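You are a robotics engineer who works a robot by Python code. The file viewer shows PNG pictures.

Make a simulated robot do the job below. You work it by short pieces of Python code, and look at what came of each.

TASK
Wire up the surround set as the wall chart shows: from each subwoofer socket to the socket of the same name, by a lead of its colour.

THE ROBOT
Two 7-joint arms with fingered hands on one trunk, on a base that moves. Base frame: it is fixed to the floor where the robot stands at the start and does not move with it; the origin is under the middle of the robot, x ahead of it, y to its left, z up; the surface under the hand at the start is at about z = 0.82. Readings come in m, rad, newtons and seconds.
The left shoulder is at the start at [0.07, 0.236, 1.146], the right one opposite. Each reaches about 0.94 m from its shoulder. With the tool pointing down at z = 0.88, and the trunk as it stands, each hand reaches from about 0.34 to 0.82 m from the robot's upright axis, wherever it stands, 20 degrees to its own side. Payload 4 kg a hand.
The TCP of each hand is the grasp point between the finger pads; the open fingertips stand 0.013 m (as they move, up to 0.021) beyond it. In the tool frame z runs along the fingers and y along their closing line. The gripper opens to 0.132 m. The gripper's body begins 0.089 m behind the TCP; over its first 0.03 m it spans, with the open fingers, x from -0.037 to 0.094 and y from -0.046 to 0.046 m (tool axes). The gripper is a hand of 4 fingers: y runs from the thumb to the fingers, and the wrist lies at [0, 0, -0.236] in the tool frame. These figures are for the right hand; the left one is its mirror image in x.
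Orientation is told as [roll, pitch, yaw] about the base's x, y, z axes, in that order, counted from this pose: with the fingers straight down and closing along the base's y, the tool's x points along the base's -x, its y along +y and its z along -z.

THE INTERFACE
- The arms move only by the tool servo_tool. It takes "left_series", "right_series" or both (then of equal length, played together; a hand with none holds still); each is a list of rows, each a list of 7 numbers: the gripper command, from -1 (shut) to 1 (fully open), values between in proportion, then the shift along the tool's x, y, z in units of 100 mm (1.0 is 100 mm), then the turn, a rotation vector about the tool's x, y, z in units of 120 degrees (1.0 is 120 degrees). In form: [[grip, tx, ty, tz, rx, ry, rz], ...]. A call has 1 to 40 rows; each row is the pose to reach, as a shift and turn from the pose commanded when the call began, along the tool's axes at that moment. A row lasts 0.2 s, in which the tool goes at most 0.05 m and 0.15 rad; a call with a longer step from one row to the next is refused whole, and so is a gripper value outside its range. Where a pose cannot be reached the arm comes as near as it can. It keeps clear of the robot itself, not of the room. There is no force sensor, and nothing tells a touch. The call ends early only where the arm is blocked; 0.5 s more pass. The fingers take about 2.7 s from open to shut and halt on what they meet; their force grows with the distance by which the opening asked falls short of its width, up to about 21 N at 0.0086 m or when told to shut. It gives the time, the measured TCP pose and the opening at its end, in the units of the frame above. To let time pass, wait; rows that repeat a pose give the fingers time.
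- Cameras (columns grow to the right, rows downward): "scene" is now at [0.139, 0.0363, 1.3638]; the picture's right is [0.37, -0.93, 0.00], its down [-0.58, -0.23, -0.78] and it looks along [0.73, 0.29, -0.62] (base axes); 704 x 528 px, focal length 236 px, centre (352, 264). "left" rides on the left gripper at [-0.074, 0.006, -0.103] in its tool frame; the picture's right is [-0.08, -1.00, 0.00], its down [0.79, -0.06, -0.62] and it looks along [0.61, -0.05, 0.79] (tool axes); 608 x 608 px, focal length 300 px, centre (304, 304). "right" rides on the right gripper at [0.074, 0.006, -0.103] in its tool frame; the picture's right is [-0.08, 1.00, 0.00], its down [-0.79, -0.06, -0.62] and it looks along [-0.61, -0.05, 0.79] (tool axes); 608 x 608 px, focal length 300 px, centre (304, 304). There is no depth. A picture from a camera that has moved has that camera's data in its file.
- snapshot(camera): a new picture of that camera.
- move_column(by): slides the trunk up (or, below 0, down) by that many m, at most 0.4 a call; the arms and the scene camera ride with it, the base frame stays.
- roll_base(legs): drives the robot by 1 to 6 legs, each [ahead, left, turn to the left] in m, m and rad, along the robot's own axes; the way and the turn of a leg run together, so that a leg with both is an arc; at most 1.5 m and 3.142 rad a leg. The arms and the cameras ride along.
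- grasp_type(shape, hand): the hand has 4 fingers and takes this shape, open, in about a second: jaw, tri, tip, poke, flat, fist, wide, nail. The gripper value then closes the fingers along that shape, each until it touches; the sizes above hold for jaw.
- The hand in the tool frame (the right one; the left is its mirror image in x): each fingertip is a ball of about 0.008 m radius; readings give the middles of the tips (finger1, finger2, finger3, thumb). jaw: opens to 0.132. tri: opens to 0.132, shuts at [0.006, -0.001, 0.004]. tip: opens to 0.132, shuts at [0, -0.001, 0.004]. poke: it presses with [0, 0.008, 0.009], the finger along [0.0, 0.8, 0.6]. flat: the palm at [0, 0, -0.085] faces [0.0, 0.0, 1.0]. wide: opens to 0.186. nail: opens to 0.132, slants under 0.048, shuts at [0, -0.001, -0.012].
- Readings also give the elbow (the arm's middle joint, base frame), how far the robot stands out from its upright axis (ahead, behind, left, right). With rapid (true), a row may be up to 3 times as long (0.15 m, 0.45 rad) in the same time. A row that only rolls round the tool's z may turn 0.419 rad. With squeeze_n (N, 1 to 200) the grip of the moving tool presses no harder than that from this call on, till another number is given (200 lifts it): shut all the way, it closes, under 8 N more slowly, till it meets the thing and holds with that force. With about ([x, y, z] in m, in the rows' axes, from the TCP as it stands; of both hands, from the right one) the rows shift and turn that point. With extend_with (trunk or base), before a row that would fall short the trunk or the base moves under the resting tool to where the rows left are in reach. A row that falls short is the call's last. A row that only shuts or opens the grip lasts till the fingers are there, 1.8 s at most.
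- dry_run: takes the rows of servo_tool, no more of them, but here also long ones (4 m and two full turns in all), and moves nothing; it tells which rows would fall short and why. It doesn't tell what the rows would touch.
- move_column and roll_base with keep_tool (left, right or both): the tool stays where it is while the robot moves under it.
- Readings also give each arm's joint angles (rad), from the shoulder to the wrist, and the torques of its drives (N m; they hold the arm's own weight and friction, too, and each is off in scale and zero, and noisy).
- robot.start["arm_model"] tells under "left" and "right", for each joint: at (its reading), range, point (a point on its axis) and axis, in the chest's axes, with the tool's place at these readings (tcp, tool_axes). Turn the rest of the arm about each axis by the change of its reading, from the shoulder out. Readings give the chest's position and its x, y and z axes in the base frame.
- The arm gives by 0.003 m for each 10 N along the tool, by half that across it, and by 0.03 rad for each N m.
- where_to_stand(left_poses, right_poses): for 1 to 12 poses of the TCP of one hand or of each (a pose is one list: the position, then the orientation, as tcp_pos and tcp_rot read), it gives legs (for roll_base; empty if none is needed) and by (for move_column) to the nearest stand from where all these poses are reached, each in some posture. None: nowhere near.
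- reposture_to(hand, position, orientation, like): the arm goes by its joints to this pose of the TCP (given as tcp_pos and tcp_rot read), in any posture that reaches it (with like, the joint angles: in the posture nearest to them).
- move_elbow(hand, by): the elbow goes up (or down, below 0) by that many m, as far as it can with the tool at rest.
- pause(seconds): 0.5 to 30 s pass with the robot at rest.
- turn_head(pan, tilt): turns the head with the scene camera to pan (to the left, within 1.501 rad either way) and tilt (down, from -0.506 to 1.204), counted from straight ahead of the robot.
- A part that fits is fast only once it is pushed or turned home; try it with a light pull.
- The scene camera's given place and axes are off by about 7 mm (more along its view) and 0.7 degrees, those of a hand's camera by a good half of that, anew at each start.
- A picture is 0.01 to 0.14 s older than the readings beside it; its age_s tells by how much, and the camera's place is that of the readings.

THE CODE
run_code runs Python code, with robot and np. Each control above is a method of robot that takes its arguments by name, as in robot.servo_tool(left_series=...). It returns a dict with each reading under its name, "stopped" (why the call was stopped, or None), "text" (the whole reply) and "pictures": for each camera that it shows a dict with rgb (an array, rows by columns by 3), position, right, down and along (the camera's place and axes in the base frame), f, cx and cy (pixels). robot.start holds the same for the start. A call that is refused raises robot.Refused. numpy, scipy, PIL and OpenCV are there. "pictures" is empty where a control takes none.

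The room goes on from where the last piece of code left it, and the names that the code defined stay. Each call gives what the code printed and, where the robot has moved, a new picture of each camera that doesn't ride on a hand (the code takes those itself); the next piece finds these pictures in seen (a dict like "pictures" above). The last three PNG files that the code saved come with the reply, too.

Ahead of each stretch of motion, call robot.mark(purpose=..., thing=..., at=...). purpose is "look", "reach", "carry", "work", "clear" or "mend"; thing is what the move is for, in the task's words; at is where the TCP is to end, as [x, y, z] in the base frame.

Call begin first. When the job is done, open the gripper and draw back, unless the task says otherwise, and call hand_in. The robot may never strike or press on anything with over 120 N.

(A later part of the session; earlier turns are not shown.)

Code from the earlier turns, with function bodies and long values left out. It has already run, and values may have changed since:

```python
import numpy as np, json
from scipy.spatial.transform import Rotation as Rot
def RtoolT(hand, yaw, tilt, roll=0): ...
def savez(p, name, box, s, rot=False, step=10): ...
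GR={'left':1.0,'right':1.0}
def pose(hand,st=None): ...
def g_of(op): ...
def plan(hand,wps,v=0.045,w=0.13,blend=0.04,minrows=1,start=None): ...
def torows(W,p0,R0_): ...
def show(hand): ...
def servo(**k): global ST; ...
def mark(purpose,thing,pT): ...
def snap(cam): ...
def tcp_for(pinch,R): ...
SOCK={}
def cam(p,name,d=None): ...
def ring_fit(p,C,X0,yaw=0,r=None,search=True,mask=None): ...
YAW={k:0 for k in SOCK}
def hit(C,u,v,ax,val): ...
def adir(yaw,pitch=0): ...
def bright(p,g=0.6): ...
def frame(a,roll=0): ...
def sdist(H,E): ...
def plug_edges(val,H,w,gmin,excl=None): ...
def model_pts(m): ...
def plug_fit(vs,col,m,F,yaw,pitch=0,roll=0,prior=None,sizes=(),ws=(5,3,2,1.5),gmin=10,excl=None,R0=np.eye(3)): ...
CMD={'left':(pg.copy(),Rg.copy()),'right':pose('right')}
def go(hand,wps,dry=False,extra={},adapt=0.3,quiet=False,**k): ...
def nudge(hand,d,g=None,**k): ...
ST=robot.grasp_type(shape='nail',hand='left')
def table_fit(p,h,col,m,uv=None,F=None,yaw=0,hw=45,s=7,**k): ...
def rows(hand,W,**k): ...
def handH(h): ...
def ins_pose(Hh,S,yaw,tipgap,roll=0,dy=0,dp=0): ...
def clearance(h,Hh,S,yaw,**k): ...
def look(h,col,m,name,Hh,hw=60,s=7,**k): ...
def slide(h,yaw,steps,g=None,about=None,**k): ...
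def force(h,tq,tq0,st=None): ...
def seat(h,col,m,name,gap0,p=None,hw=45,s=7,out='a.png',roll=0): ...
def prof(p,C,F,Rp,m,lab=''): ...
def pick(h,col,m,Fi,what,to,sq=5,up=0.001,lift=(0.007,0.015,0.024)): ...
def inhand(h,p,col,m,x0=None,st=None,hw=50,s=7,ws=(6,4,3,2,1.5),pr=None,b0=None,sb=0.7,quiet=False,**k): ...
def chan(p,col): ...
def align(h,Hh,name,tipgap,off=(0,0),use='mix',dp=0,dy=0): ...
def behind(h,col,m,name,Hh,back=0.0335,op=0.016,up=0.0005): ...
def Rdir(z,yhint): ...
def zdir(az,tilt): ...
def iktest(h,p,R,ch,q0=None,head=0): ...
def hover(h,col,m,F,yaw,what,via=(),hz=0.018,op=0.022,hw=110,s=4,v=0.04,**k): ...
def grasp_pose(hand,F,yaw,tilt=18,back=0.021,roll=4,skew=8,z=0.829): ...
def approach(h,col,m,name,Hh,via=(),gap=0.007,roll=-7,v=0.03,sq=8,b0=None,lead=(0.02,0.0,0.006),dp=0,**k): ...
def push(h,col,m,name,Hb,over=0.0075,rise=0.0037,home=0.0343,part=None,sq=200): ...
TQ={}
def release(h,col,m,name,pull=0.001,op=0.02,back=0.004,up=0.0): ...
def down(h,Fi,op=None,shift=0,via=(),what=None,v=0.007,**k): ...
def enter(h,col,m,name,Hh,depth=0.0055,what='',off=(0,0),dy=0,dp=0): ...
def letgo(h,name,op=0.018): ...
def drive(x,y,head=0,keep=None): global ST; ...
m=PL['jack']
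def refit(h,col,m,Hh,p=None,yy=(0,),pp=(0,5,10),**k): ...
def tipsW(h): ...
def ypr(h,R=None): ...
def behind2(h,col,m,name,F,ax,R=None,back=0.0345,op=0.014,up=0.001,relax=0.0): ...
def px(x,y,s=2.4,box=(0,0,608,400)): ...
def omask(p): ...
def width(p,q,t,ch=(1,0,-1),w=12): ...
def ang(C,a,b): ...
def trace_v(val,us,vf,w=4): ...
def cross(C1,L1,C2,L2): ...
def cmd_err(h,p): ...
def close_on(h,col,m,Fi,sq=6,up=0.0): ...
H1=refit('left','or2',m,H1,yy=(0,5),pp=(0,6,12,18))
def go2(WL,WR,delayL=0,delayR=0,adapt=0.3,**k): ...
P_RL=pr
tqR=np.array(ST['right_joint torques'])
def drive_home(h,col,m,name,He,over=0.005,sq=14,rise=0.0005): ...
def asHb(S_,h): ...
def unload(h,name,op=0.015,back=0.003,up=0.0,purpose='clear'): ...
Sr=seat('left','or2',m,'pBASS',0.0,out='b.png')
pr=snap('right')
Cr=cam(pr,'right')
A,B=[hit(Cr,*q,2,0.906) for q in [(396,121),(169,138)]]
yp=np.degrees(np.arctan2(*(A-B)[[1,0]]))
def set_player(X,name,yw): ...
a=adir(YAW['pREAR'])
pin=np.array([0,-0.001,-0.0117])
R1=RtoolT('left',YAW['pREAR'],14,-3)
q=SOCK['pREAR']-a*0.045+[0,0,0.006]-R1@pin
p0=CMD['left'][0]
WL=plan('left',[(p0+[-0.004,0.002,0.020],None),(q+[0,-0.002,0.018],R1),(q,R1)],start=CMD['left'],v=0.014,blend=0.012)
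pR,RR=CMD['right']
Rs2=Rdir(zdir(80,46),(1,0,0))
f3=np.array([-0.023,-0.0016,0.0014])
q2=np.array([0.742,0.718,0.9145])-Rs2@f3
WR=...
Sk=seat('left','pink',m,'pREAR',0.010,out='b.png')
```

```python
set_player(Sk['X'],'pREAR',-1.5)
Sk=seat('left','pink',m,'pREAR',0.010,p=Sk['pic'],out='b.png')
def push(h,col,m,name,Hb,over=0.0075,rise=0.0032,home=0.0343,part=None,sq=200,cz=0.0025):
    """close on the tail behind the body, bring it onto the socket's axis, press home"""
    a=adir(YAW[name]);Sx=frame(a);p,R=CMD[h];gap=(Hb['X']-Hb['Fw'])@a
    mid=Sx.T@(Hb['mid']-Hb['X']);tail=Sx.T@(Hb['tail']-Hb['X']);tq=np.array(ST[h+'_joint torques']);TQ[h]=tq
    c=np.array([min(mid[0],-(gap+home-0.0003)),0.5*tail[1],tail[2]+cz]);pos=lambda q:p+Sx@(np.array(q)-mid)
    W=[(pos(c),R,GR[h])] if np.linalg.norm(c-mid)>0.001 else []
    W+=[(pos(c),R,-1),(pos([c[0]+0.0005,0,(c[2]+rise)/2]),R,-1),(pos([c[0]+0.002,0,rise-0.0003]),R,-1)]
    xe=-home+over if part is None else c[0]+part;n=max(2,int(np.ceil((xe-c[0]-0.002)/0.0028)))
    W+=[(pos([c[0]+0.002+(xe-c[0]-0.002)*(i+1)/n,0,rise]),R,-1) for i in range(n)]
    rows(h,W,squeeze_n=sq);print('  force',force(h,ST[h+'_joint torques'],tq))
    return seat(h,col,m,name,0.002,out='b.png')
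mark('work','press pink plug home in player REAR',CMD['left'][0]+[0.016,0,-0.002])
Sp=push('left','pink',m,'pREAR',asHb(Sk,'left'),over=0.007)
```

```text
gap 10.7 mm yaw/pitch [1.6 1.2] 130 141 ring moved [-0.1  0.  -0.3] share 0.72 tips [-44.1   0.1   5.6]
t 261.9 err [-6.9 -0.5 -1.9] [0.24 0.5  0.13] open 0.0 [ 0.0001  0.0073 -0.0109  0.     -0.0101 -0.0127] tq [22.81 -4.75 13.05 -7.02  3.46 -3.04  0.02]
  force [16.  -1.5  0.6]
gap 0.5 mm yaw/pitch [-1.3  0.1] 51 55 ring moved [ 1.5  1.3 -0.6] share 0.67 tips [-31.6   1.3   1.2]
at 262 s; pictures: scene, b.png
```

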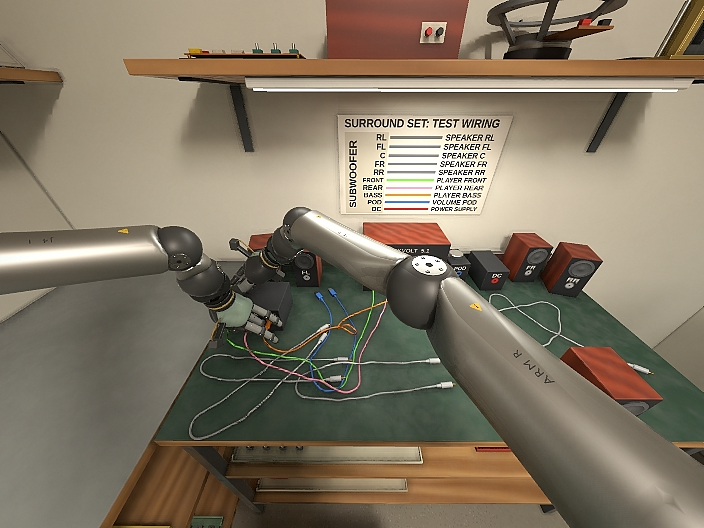

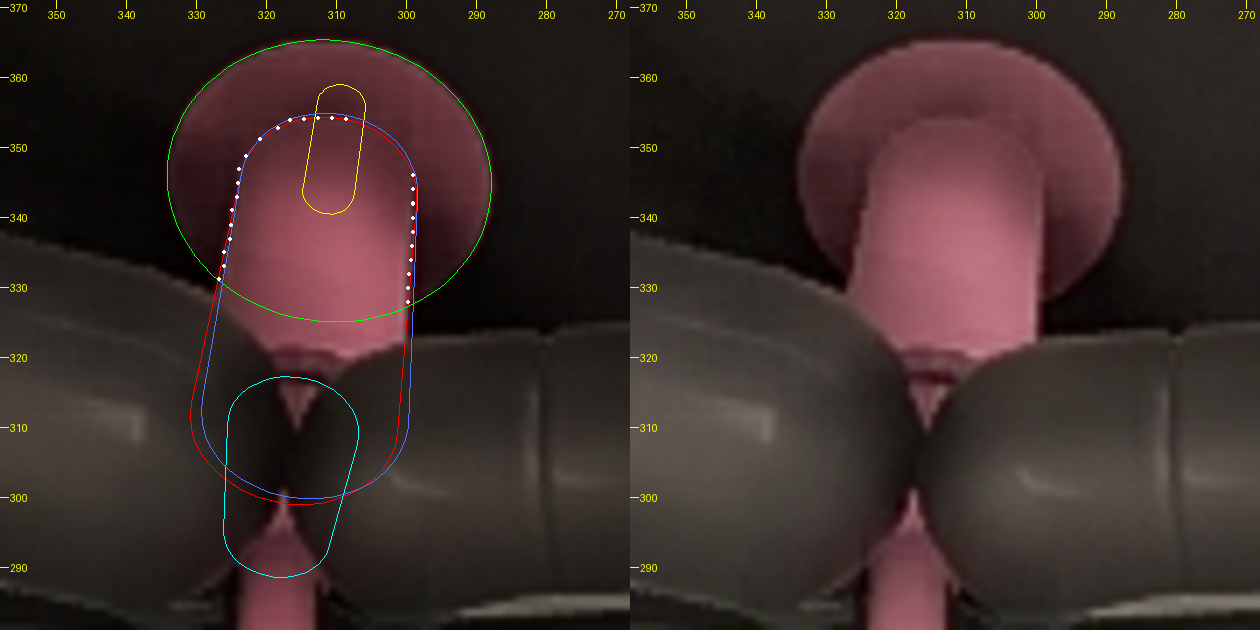

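```python
slide('left',YAW['pREAR'],[(0.3,-0.5,1.5),(1.8,-0.8,2.5)]);print('  force',force('left',ST['left_joint torques'],TQ['left']))
Sp2=seat('left','pink',m,'pREAR',0.0,out='b.png')
```

```text
t 265.0 err [-8.  -1.1 -2.8] [0.31 0.73 0.03] open 0.0 [ 0.0001  0.0073 -0.0109  0.     -0.0101 -0.0127] tq [25.81 -5.92 15.36 -8.86  4.25 -3.57 -0.07]
  force [18.4 -2.1  5.3]
gap -0.4 mm yaw/pitch [-0.7  0.1] 47 47 ring moved [ 1.8  1.  -0. ] share 0.61 tips [-31.4   1.    2.3]
at 265 s; pictures: scene, b.png
```

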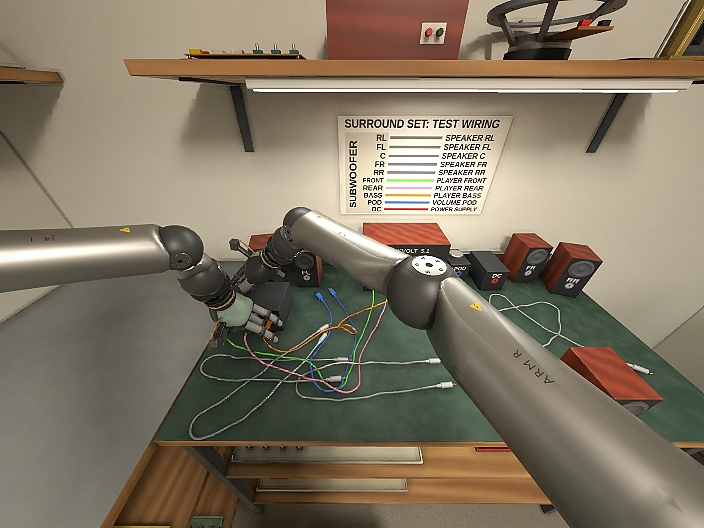

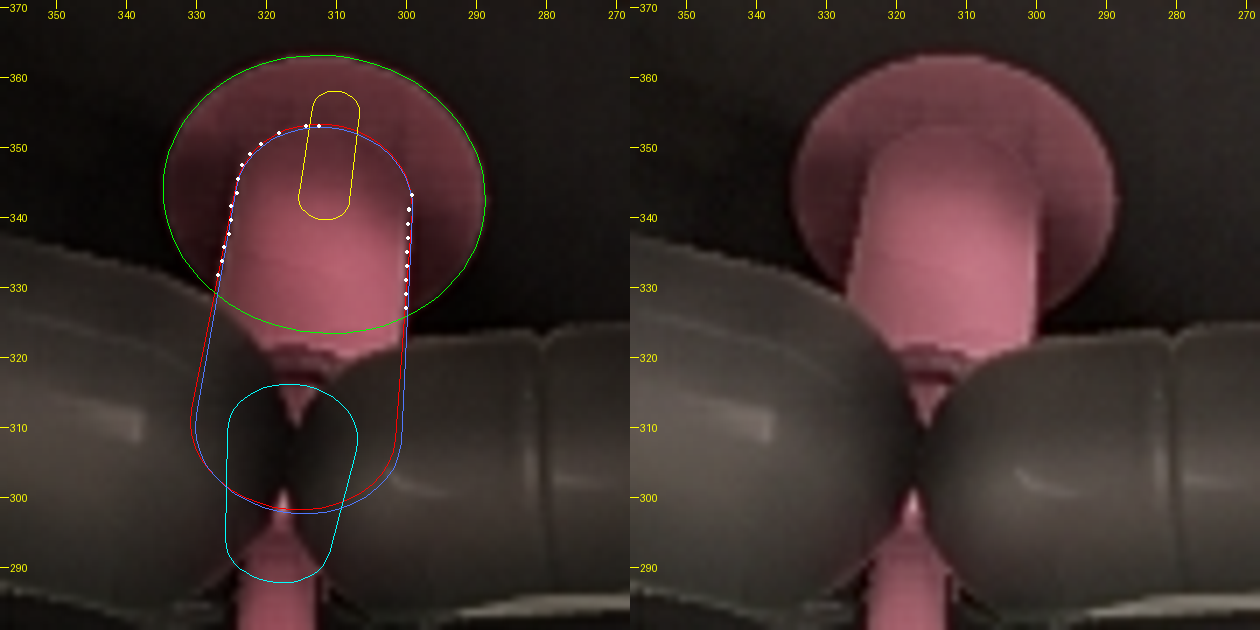

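```python
W=unload('left','pREAR',up=0.002,back=0.005);a=adir(YAW['pREAR']);W[1]=(W[1][0]-a*0.001,W[1][1],-1)
rows('left',W)
Sr=seat('left','pink',m,'pREAR',0.0,out='a.png')
set_player(Sr['X'],'pREAR',-1.5)
R1=RtoolT('left',YAW['pFRONT']-2,14,-15)
q=SOCK['pFRONT']-a*0.041+[0,0,0.005]-R1@pin;p0=CMD['left'][0]
mark('reach','green plug in player FRONT',q)
go('left',[(p0+[-0.004,0.002,0.020],None),(q+[0,-0.002,0.018],R1),(q,R1)],v=0.014,blend=0.012,adapt=0)
Sk=seat('left','green',m,'pFRONT',0.0056,out='b.png');savez(bright(Sk['pic'],0.7),'c.png',(0,160,560,460),2.4,True,20)
```

```text
t 266.6 err [-0.3 -3.3 -0.1] [ 0.05 -0.17  0.09] open 0.0145 [ 0.0006  0.016  -0.0109  0.0007 -0.0175 -0.0124] tq [17.58 -4.63  8.69 -2.12  0.49 -0.15  0.09]
gap -1.2 mm yaw/pitch [ 0.  -0.2] 101 101 ring moved [ 1.1 -0.3 -0.7] share 0.69 tips [-36.1  -1.6   7.6]
left t 268.9 p [0.6444 0.7393 0.8584] open 0.0146 q [ 2.02  1.13 -2.13  1.87 -1.01  0.18  0.73] elb [0.33 0.96 1.21] stopped None
  err [ 0.1 -2.5 -0.9] [ 0.14 -0.35  0.03] tq [16.28 -5.95  9.65 -1.5   0.77 -0.01  0.04]
gap 5.9 mm yaw/pitch [ 2.1 -0.3] 110 116 ring moved [ 1.6  0.3 -0.7] share 0.74 tips [-40.8  -2.4   4.3]
at 269 s; pictures: scene, a.png, b.png, c.png
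```

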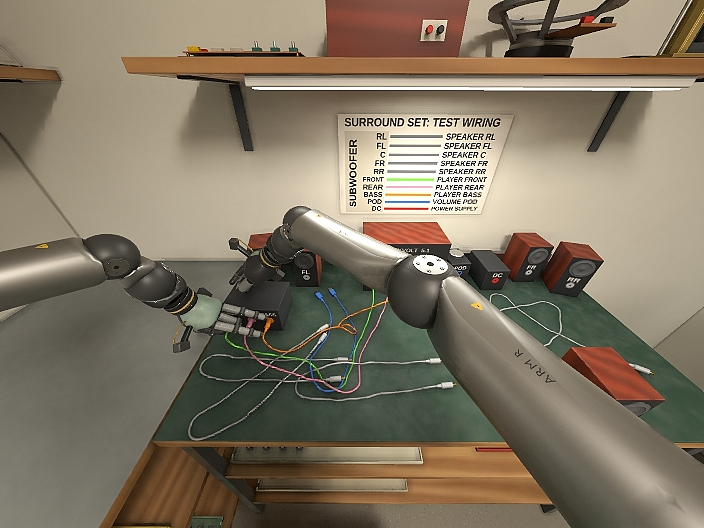

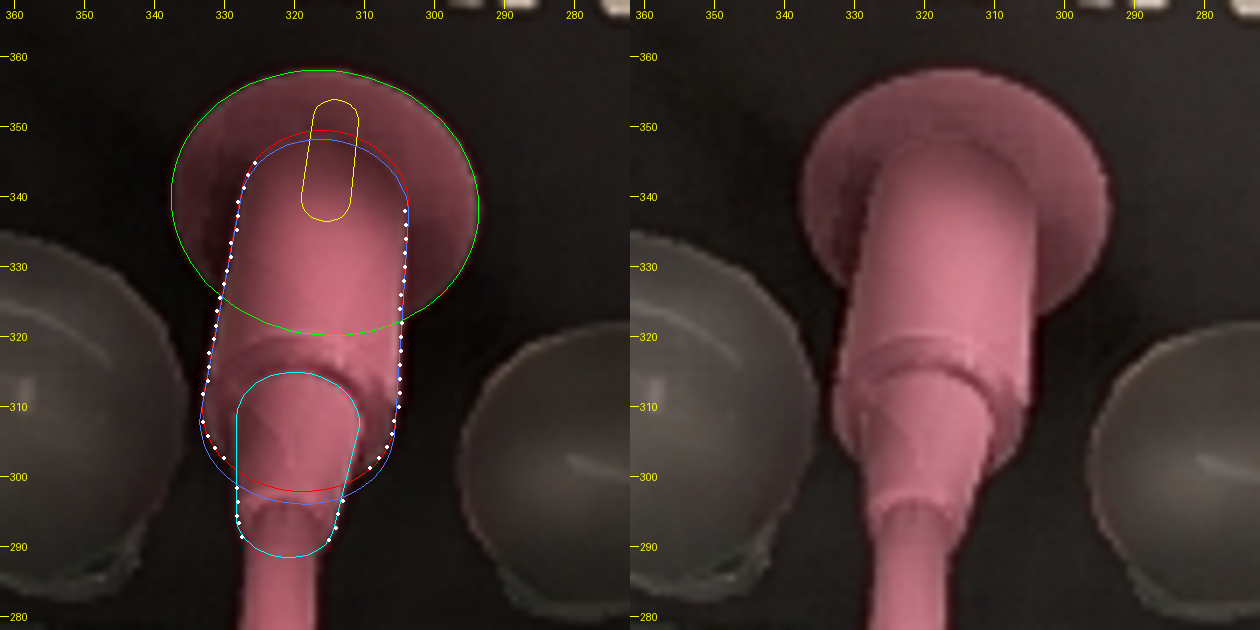

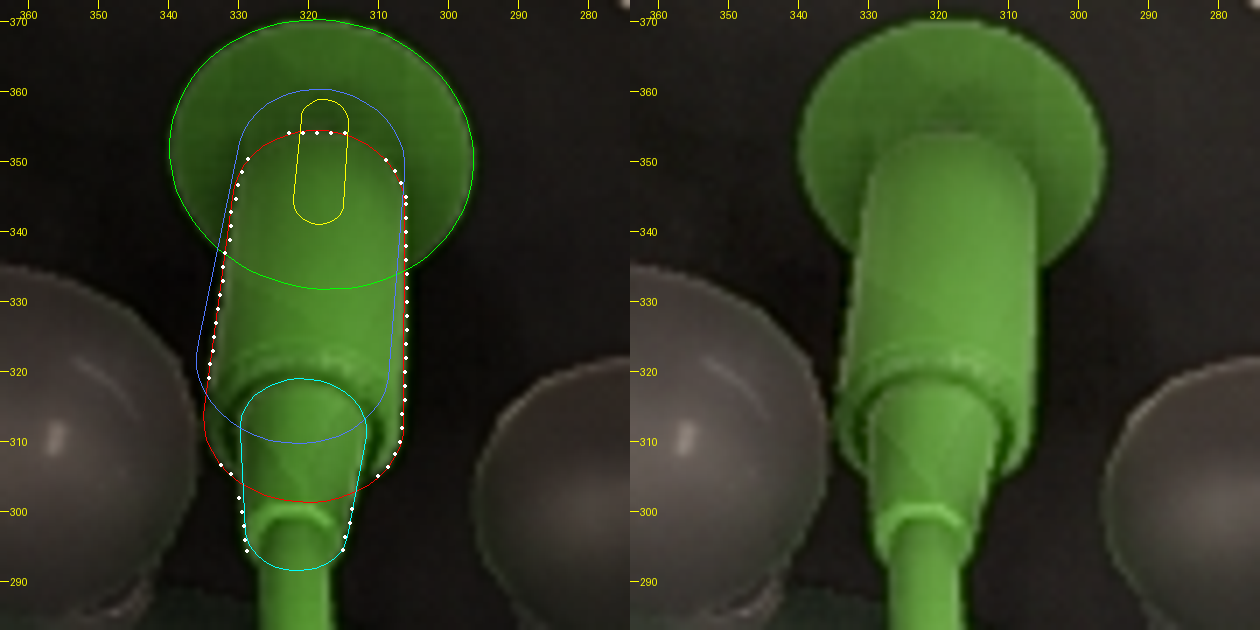

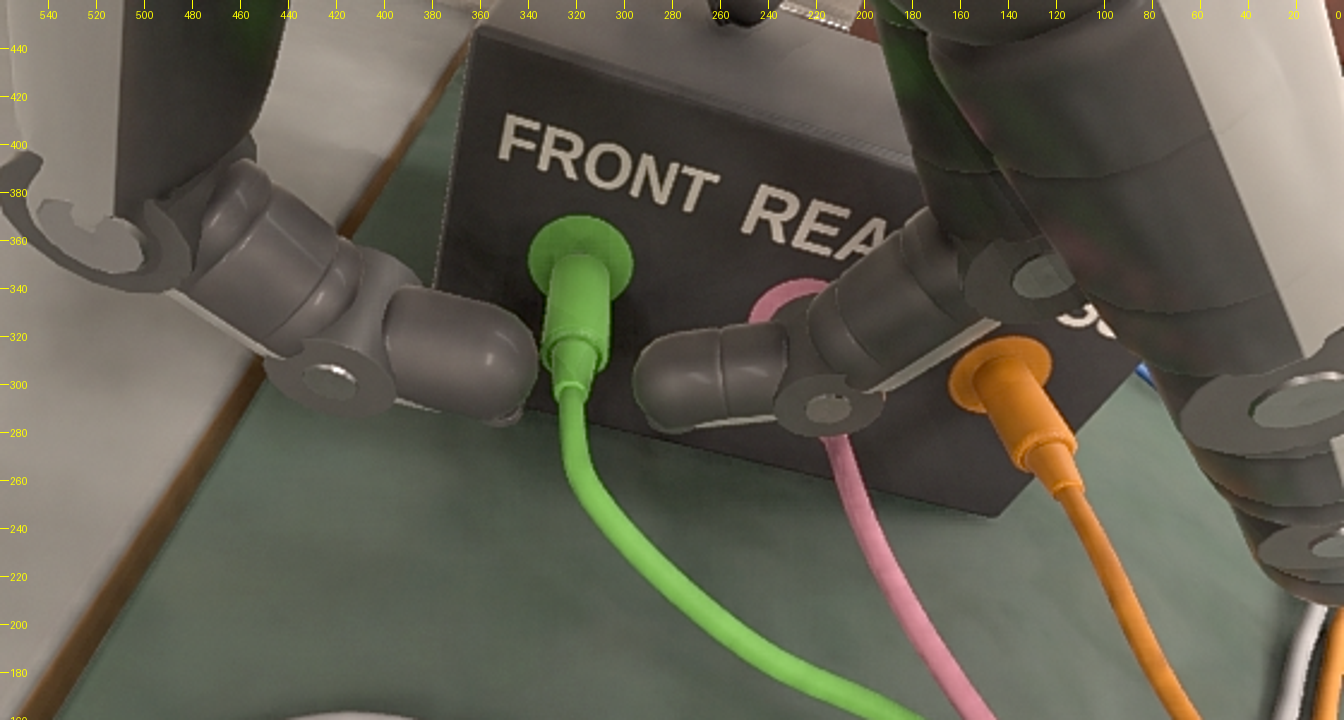

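```python
S2=seat('left','or2',m,'pBASS',0.0,p=Sk['pic'],out='a.png')
mark('work','press green plug home in player FRONT',CMD['left'][0]+[0.012,0.002,-0.001])
set_player(Sk['X'],'pFRONT',-1.0)
Sp=push('left','green',m,'pFRONT',asHb(Sk,'left'),over=0.008,rise=0.004,cz=0.003)
```

```text
gap -0.8 mm yaw/pitch [-1.   0.2] 87 91 ring moved [ 0.5  0.6 -0.1] share 0.75 tips [-40.8  97.1   4.2]
t 272.2 err [-7.8 -1.5 -1.8] [ 0.13  0.68 -0.09] open 0.0002 [ 0.0005  0.0065 -0.0098 -0.0003 -0.0103 -0.0121] tq [21.8  -7.21 15.33 -7.21  5.02 -2.84 -0.03]
  force [18.5 -0.6  1.4]
gap -0.7 mm yaw/pitch [-0.1 -0.1] 34 38 ring moved [-0.4  0.5 -0.3] share 0.72 tips [-36.9   1.8   3.1]
at 272 s; pictures: scene, a.png, b.png
```

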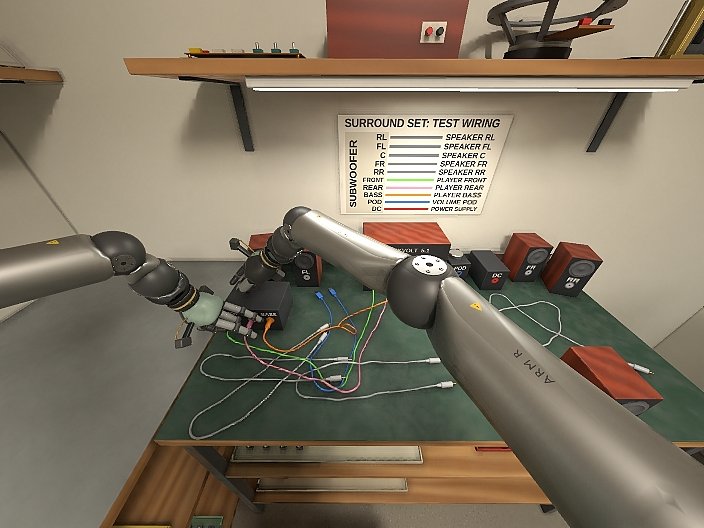

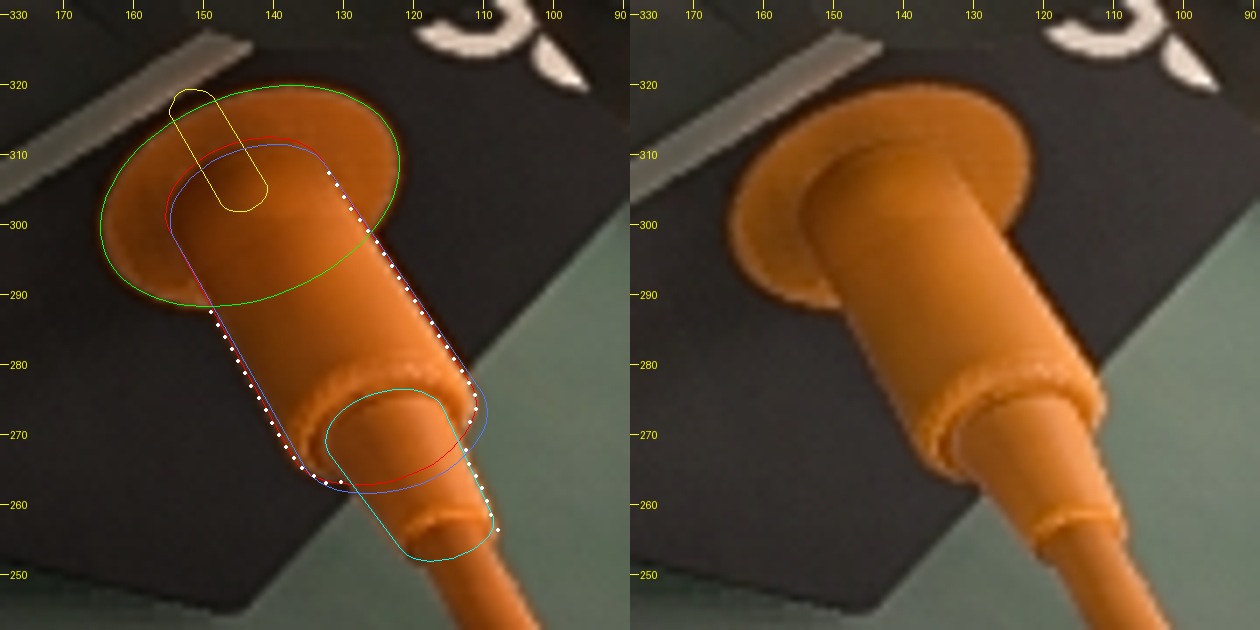

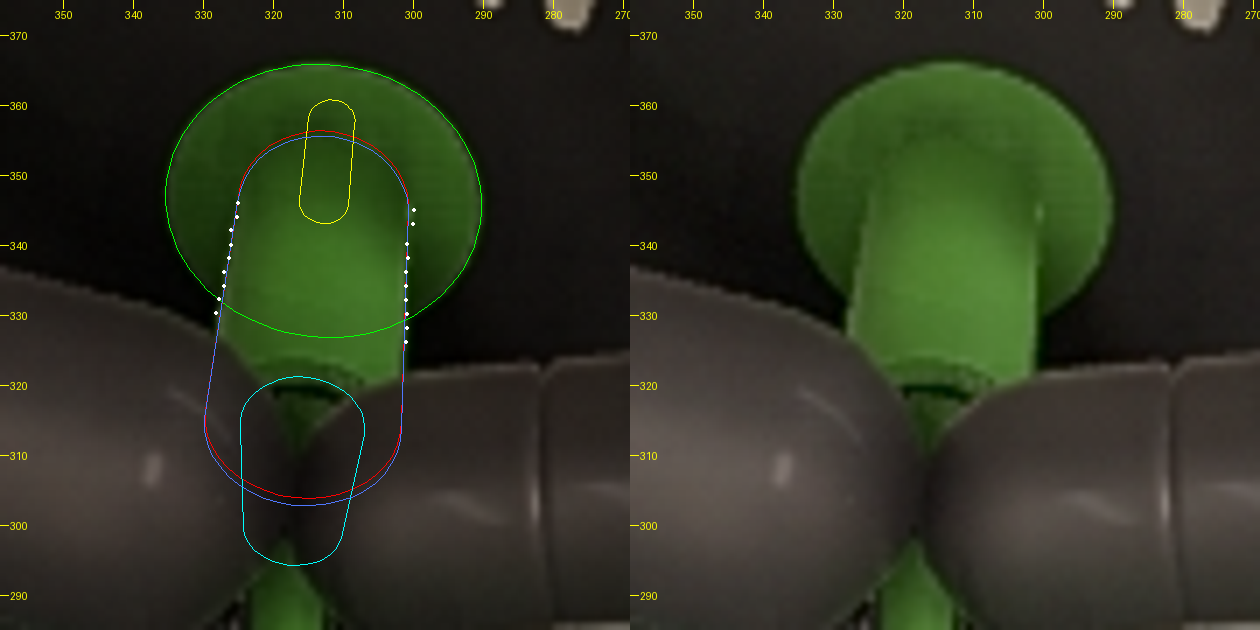

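```python
W=unload('left','pFRONT',up=0.002,back=0.005);a=adir(YAW['pFRONT']);W[1]=(W[1][0]-a*0.001,W[1][1],-1)
rows('left',W)
Sr=seat('left','green',m,'pFRONT',0.0,out='a.png')
print(Sr['X'])
Cr=cam(P_RL,'right');savez(bright(P_RL,0.8),'b.png',(420,130,608,330),5,True,10)
```

```text
t 273.7 err [-0.1 -2.  -0.2] [ 0.08 -0.29  0.07] open 0.0138 [-0.0005  0.0162 -0.0108  0.0005 -0.0171 -0.012 ] tq [16.47 -5.13  9.71 -1.28  0.69  0.11 -0.01]
gap 0.6 mm yaw/pitch [ 1.2 -0.4] 72 98 ring moved [-1.4 -0.  -1.5] share 0.74 tips [-41.6   0.2   8.4]
[0.6829 0.7451 0.8635]
at 274 s; pictures: scene, a.png, b.png
```

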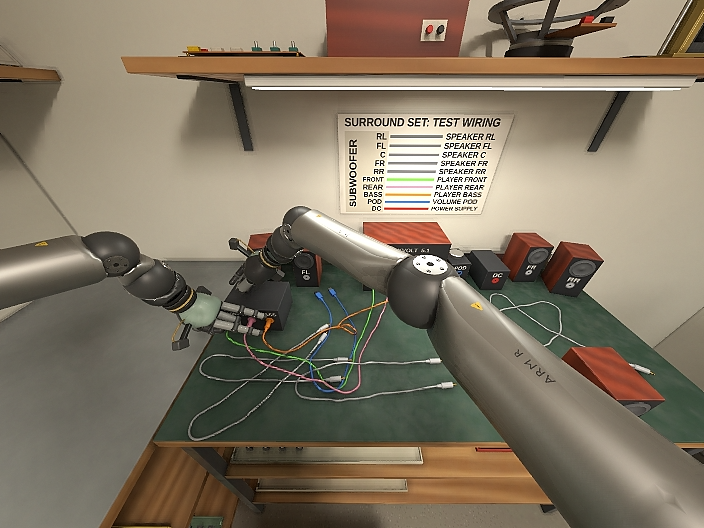

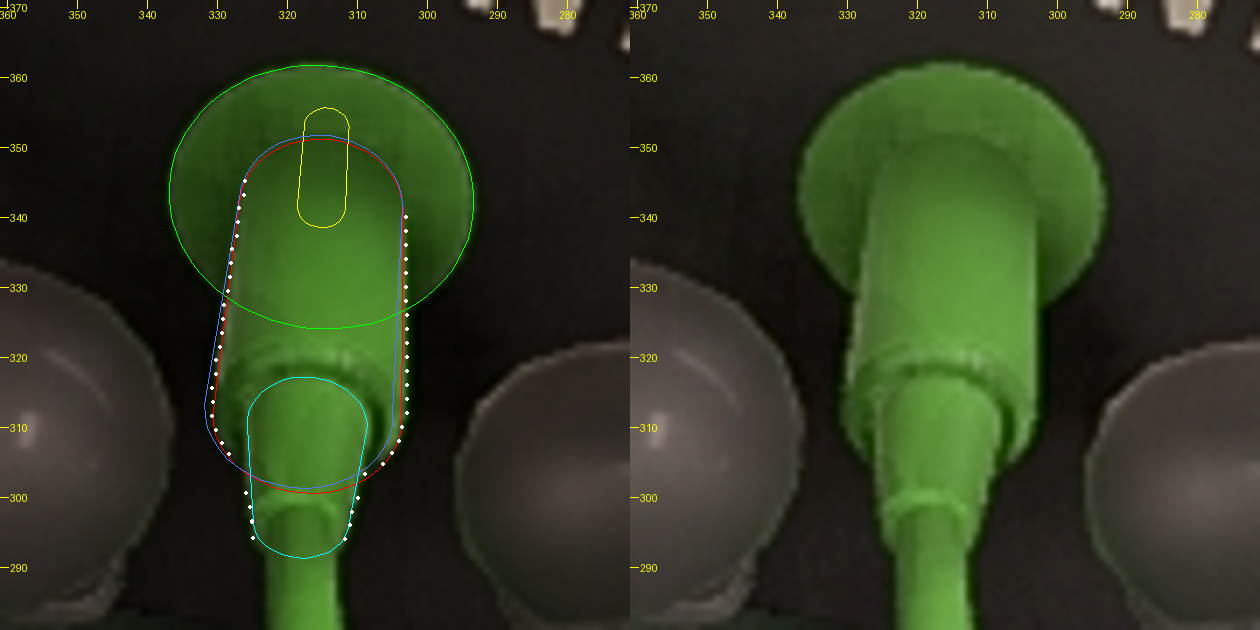

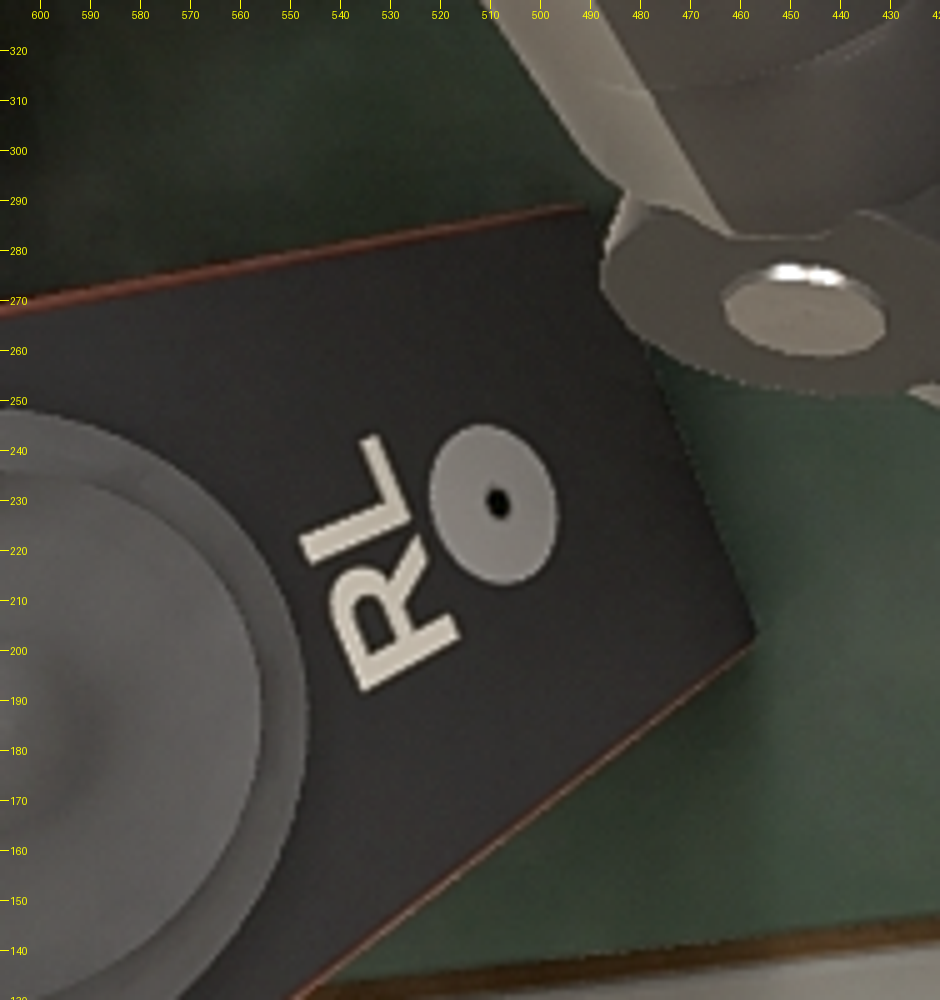

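```python
set_player(Sr['X'],'pFRONT',-0.8)
A,B=[hit(Cr,*q,2,0.82) for q in [(456.8,203),(478.5,261)]];print(A,B,np.degrees(np.arctan2(*(A-B)[[1,0]]))-90)
for yw in (-25,-20,-15,-10):
    X0=hit(Cr,508.5,229.3,2,0.865);G=ring_fit(P_RL,Cr,X0,yw);print(yw,X0,G['X'],round(G['share'],2),round(G['rms'],3))
C=cam(H1['pic'],'left');savez(bright(H1['pic'],0.8),'a.png',(140,230,460,450),4,True,10)
```

```text
[0.8822 0.7546 0.82  ] [0.8927 0.7032 0.82  ] 11.57764781710327
-25 [0.8886 0.7164 0.865 ] [0.8923 0.7247 0.8734] 0.26 0.291
-20 [0.8886 0.7164 0.865 ] [0.8626 0.706  0.8958] 0.12 0.189
-15 [0.8886 0.7164 0.865 ] [0.8718 0.7142 0.8897] 0.17 0.252
-10 [0.8886 0.7164 0.865 ] [0.9195 0.7286 0.8221] 0.33 0.242
at 274 s; pictures: a.png
```

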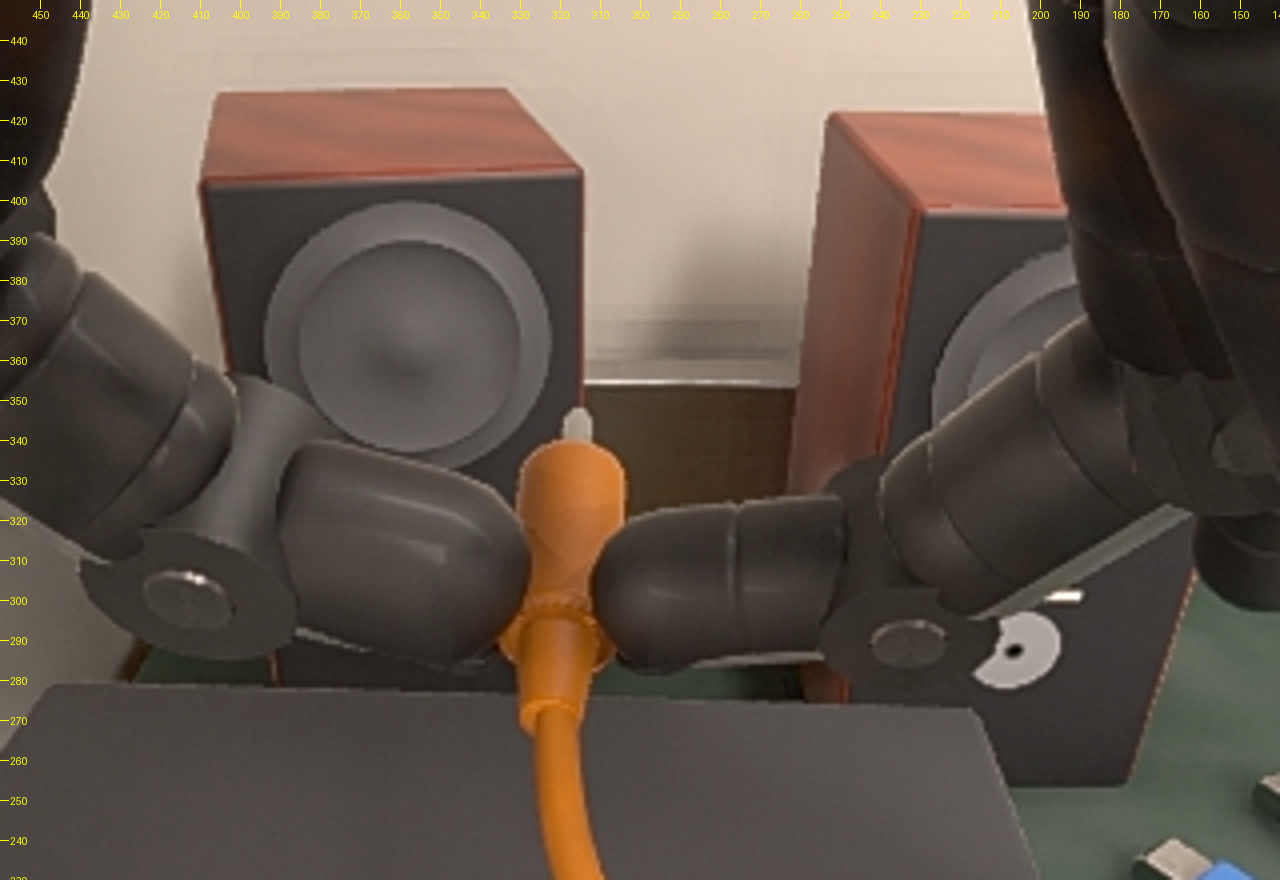

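```python
SOCK['RL']=np.array([0.8888,0.7165,0.865]);YAW['RL']=11.6
G=ring_fit(P_RL,Cr,SOCK['RL'],11.6);print(G['X'],G['share'],G['rms'])
pR,RR=CMD['right'];Rw_=Rdir(zdir(40,35),zdir(-50,90))
WR=plan('right',[(pR+[0,0,0.03],None),((0.73,0.60,1.02),None),((0.70,0.20,1.04),Rw_)],start=CMD['right'],v=0.045,blend=0.03)
R1=RtoolT('left',-48,10,-4);p0=CMD['left'][0]
WL=plan('left',[(p0+[-0.006,0,0.035],None,g_of(0.02)),((0.625,0.66,0.905),RtoolT('left',-25,12,-6)),(tcp_for((0.645,0.545,0.895),R1),R1)],start=CMD['left'],v=0.022,blend=0.03)
print(len(WL),len(WR));go2(WL,WR,delayL=1,dry=True)
mark('reach','grey plug for speaker RL',(0.675,0.505,0.82))
go2(WL,WR,delayL=1)
p=snap('left');savez(bright(p,0.8),'a.png',(0,0,608,608),1.7,True,50)
ps=snap('scene');savez(ps,'b.png',(180,280,420,450),5,False,20)
```

```text
[0.8879 0.7161 0.8661] 1.0 0.16143278437394235
13 15
15 right hand would fall short: row 10, 11, 12, 13, 14, 15 (row 10: joint 5, 7 at its end (1 is at the shoulder); short by 0.039 m and 0.087 rad; another posture of the arm reaches the last pose; with extend_with the robot looks for a place from which the rows are in reach)
left fingertips at the last pose, as now bent (base frame): [[0.404, 0.618, 0.899], [0.47, 0.678, 0.896], [0.442, 0.594, 0.907], [0.488, 0.706, 0.896]]
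right fingertips at the last pose, as now bent (base frame): [[0.632, 0.394, 1.051], [0.635, 0.373, 1.033], [0.611, 0.362, 1.026], [0.624, 0.375, 1.04]]
left t 279.0 p [0.6351 0.6021 0.8944] open 0.0184 q [ 2.06  0.74 -2.06  1.9  -1.1   0.26  0.55] elb [0.41 0.87 1.26] stopped None
  err [-9.  60.1 10.3] [-1.45 -0.1  12.1 ] tq [18.75 -2.51  8.77 -2.68  0.44  0.07  0.05]
right t 279.0 p [0.7175 0.4179 1.0288] open 0.0001 q [ 1.39  0.48 -0.87  1.61 -1.46 -0.11  3.02] elb [0.48 0.04 1.11] stopped None
  err [ 17.5 217.9 -11.2] [ 4.44 -5.16 24.91] tq [21.15  1.1   8.3  -0.07  1.17 -0.07 -0.01]
at 280 s; pictures: scene, a.png, b.png
```

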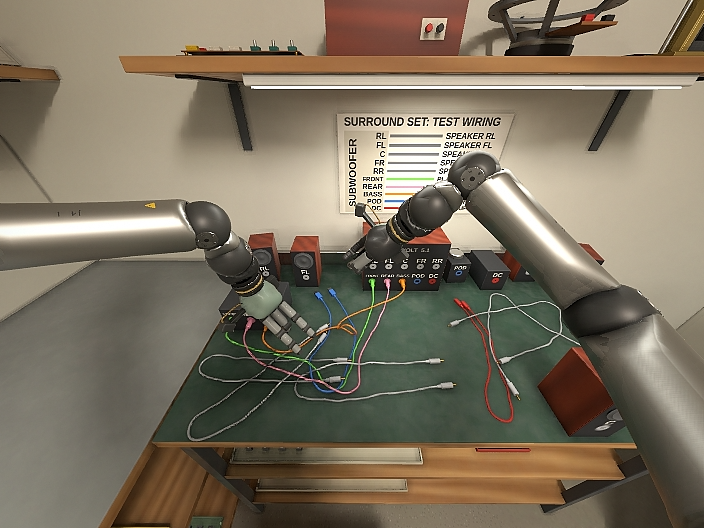

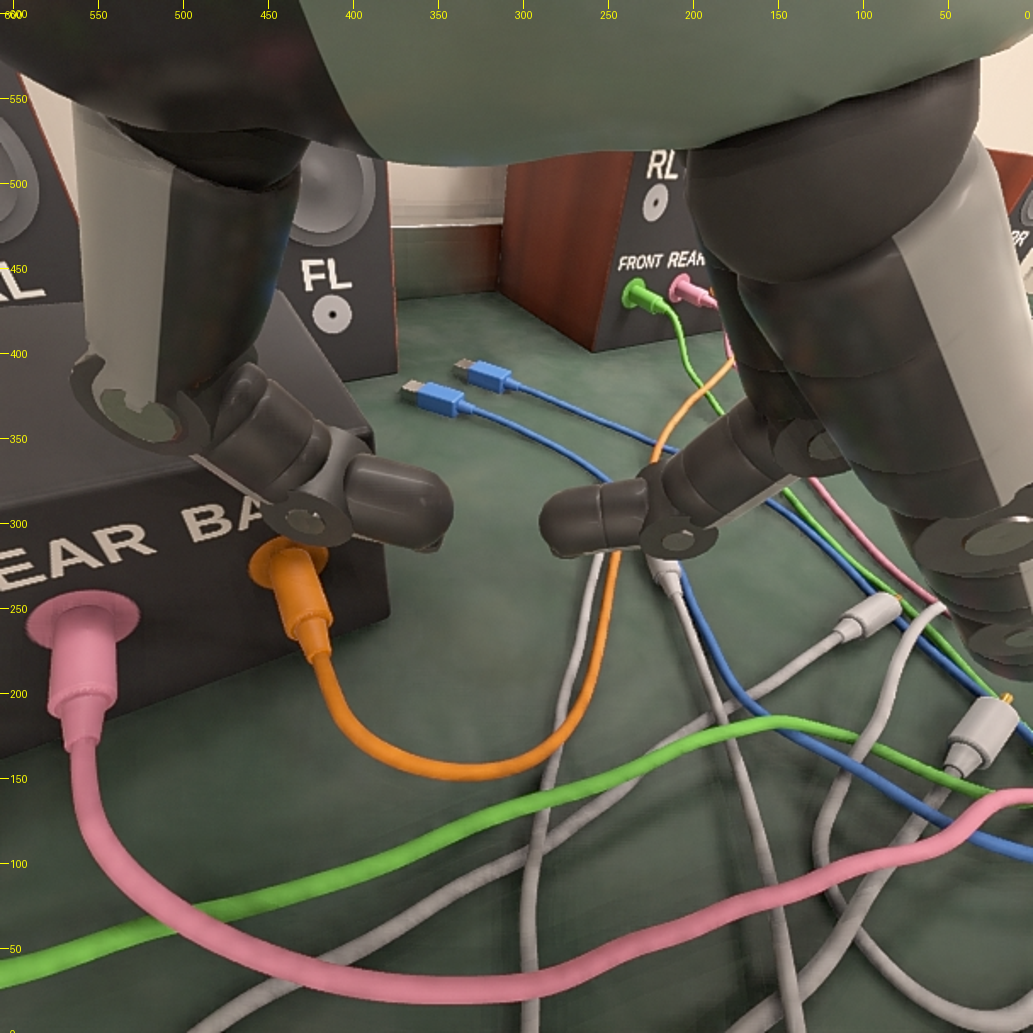

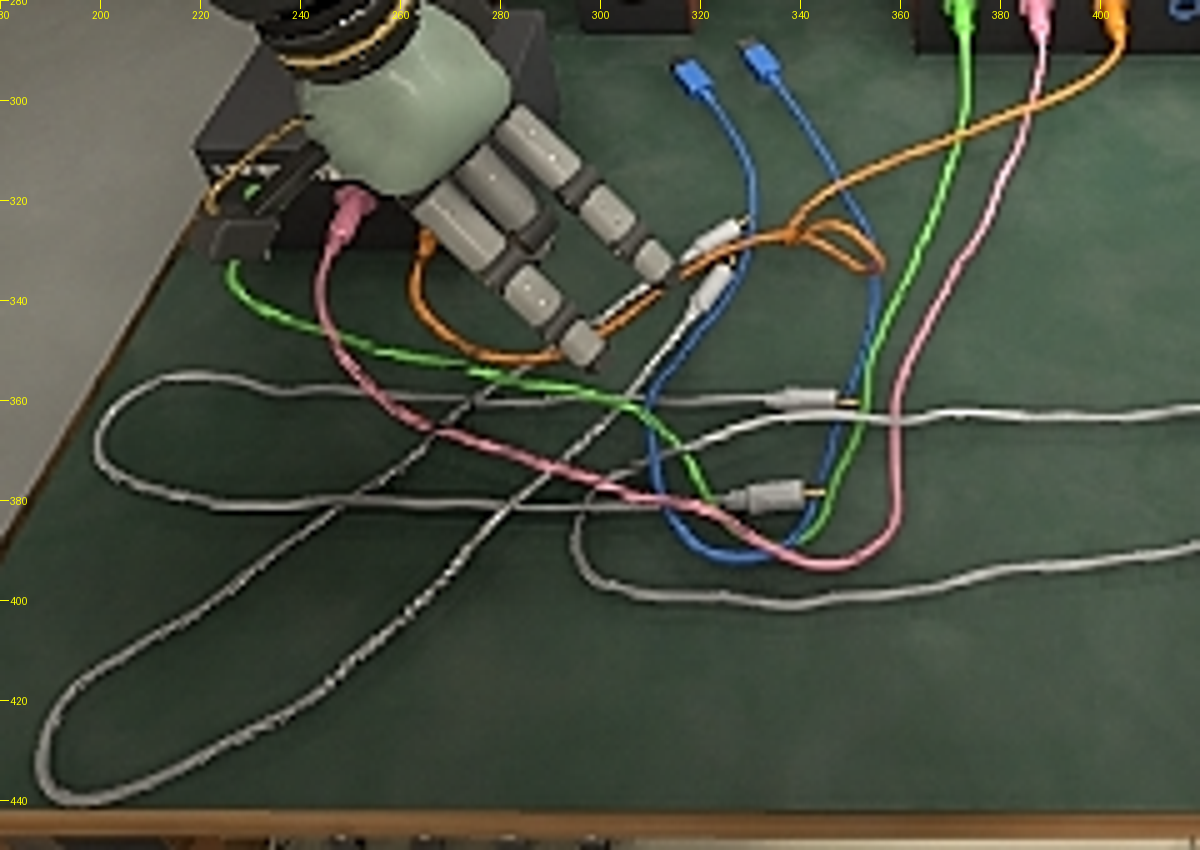

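```python
class Short(Exception): pass
def check(**ser):
    t=robot.dry_run(**ser)['text']
    if 'every row' not in t: raise Short(t.split('\n')[0][:400])
def go2(WL,WR,delayL=0,delayR=0,adapt=0.3,dry=False,**k):
    W={'left':[(*CMD['left'],GR['left'])]*delayL+WL,'right':[(*CMD['right'],GR['right'])]*delayR+WR};n=max(map(len,W.values()))
    for h in W: W[h]=W[h]+[W[h][-1]]*(n-len(W[h]))
    for i in range(0,n,40):
        ser={h+'_series':torows(W[h][i:i+40],*CMD[h]) for h in W};check(**ser)
        if dry: print(n,'rows ok');return
        servo(**ser,**k)
        for h in W: CMD[h]=W[h][i:i+40][-1][:2]
        if ST['stopped']: break
    for h in W:
        p,R=pose(h);pc,Rc_=CMD[h];dr=Rot.from_matrix(R@Rc_.T).as_rotvec();show(h);print('  err',((p-pc)*1000).round(1),np.degrees(dr).round(2),'tq',np.array(ST[h+'_joint torques']))
        if ST['stopped'] or np.linalg.norm(p-pc)>0.02: CMD[h]=(p,R)
        elif adapt: CMD[h]=(pc+adapt*(p-pc),Rot.from_rotvec(adapt*dr).as_matrix()@Rc_)
def go(hand,wps,dry=False,extra={},adapt=0.3,quiet=False,**k):
    W=plan(hand,wps,start=CMD[hand],**k)
    while W:
        ser={hand+'_series':torows(W[:40],*CMD[hand])};check(**ser)
        if dry: print(len(W),'rows ok');return
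        servo(**ser,**extra);CMD[hand]=W[:40][-1][:2];W=W[40:]
        if ST['stopped']: break
    p,R=pose(hand);pc,Rc_=CMD[hand];dr=Rot.from_matrix(R@Rc_.T).as_rotvec()
    if not quiet: show(hand)
    print('  err',((p-pc)*1000).round(1),np.degrees(dr).round(2),'tq',np.array(ST[hand+'_joint torques']))
    if ST['stopped'] or np.linalg.norm(p-pc)>0.02: CMD[hand]=(p,R)
    elif adapt: CMD[hand]=(pc+adapt*(p-pc),Rot.from_rotvec(adapt*dr).as_matrix()@Rc_)
for h in CMD: CMD[h]=pose(h)
GR['left']=g_of(0.02)
Rw_=Rdir(zdir(25,42),zdir(45,120))
WR=plan('right',[((0.70,0.20,1.05),Rw_)],start=CMD['right'],v=0.04)
R1=RtoolT('left',-52,6,-4)
WL=plan('left',[(tcp_for((0.652,0.535,0.885),R1),R1)],start=CMD['left'],v=0.014)
print(len(WL),len(WR))
go2(WL,WR,delayL=2)
p=snap('left');savez(bright(p,0.8),'a.png',(0,0,608,608),1.7,True,50);savez(bright(p,0.8),'b.png',(190,150,430,370),5,True,10)
```

```text
8 13
left t 285.5 p [0.6503 0.5321 0.8745] open 0.0184 q [ 2.    0.46 -2.08  1.7  -1.08  0.36  0.35] elb [0.46 0.79 1.27] stopped None
  err [-0.1 -0.5  0.5] [-0.1  -0.02  0.07] tq [21.15 -0.78  8.24 -3.42  0.22  0.12  0.  ]
right t 285.5 p [0.7014 0.198  1.0483] open 0.0001 q [ 1.85  1.08 -1.45  2.05 -1.21 -0.1   1.82] elb [ 0.34 -0.11  1.2 ] stopped None
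  err [ 1.4 -2.  -1.7] [-0.01 -0.11 -0.21] tq [15.   -0.93  9.12 -3.44  0.87 -0.44  0.07]
at 286 s; pictures: scene, a.png, b.png
```

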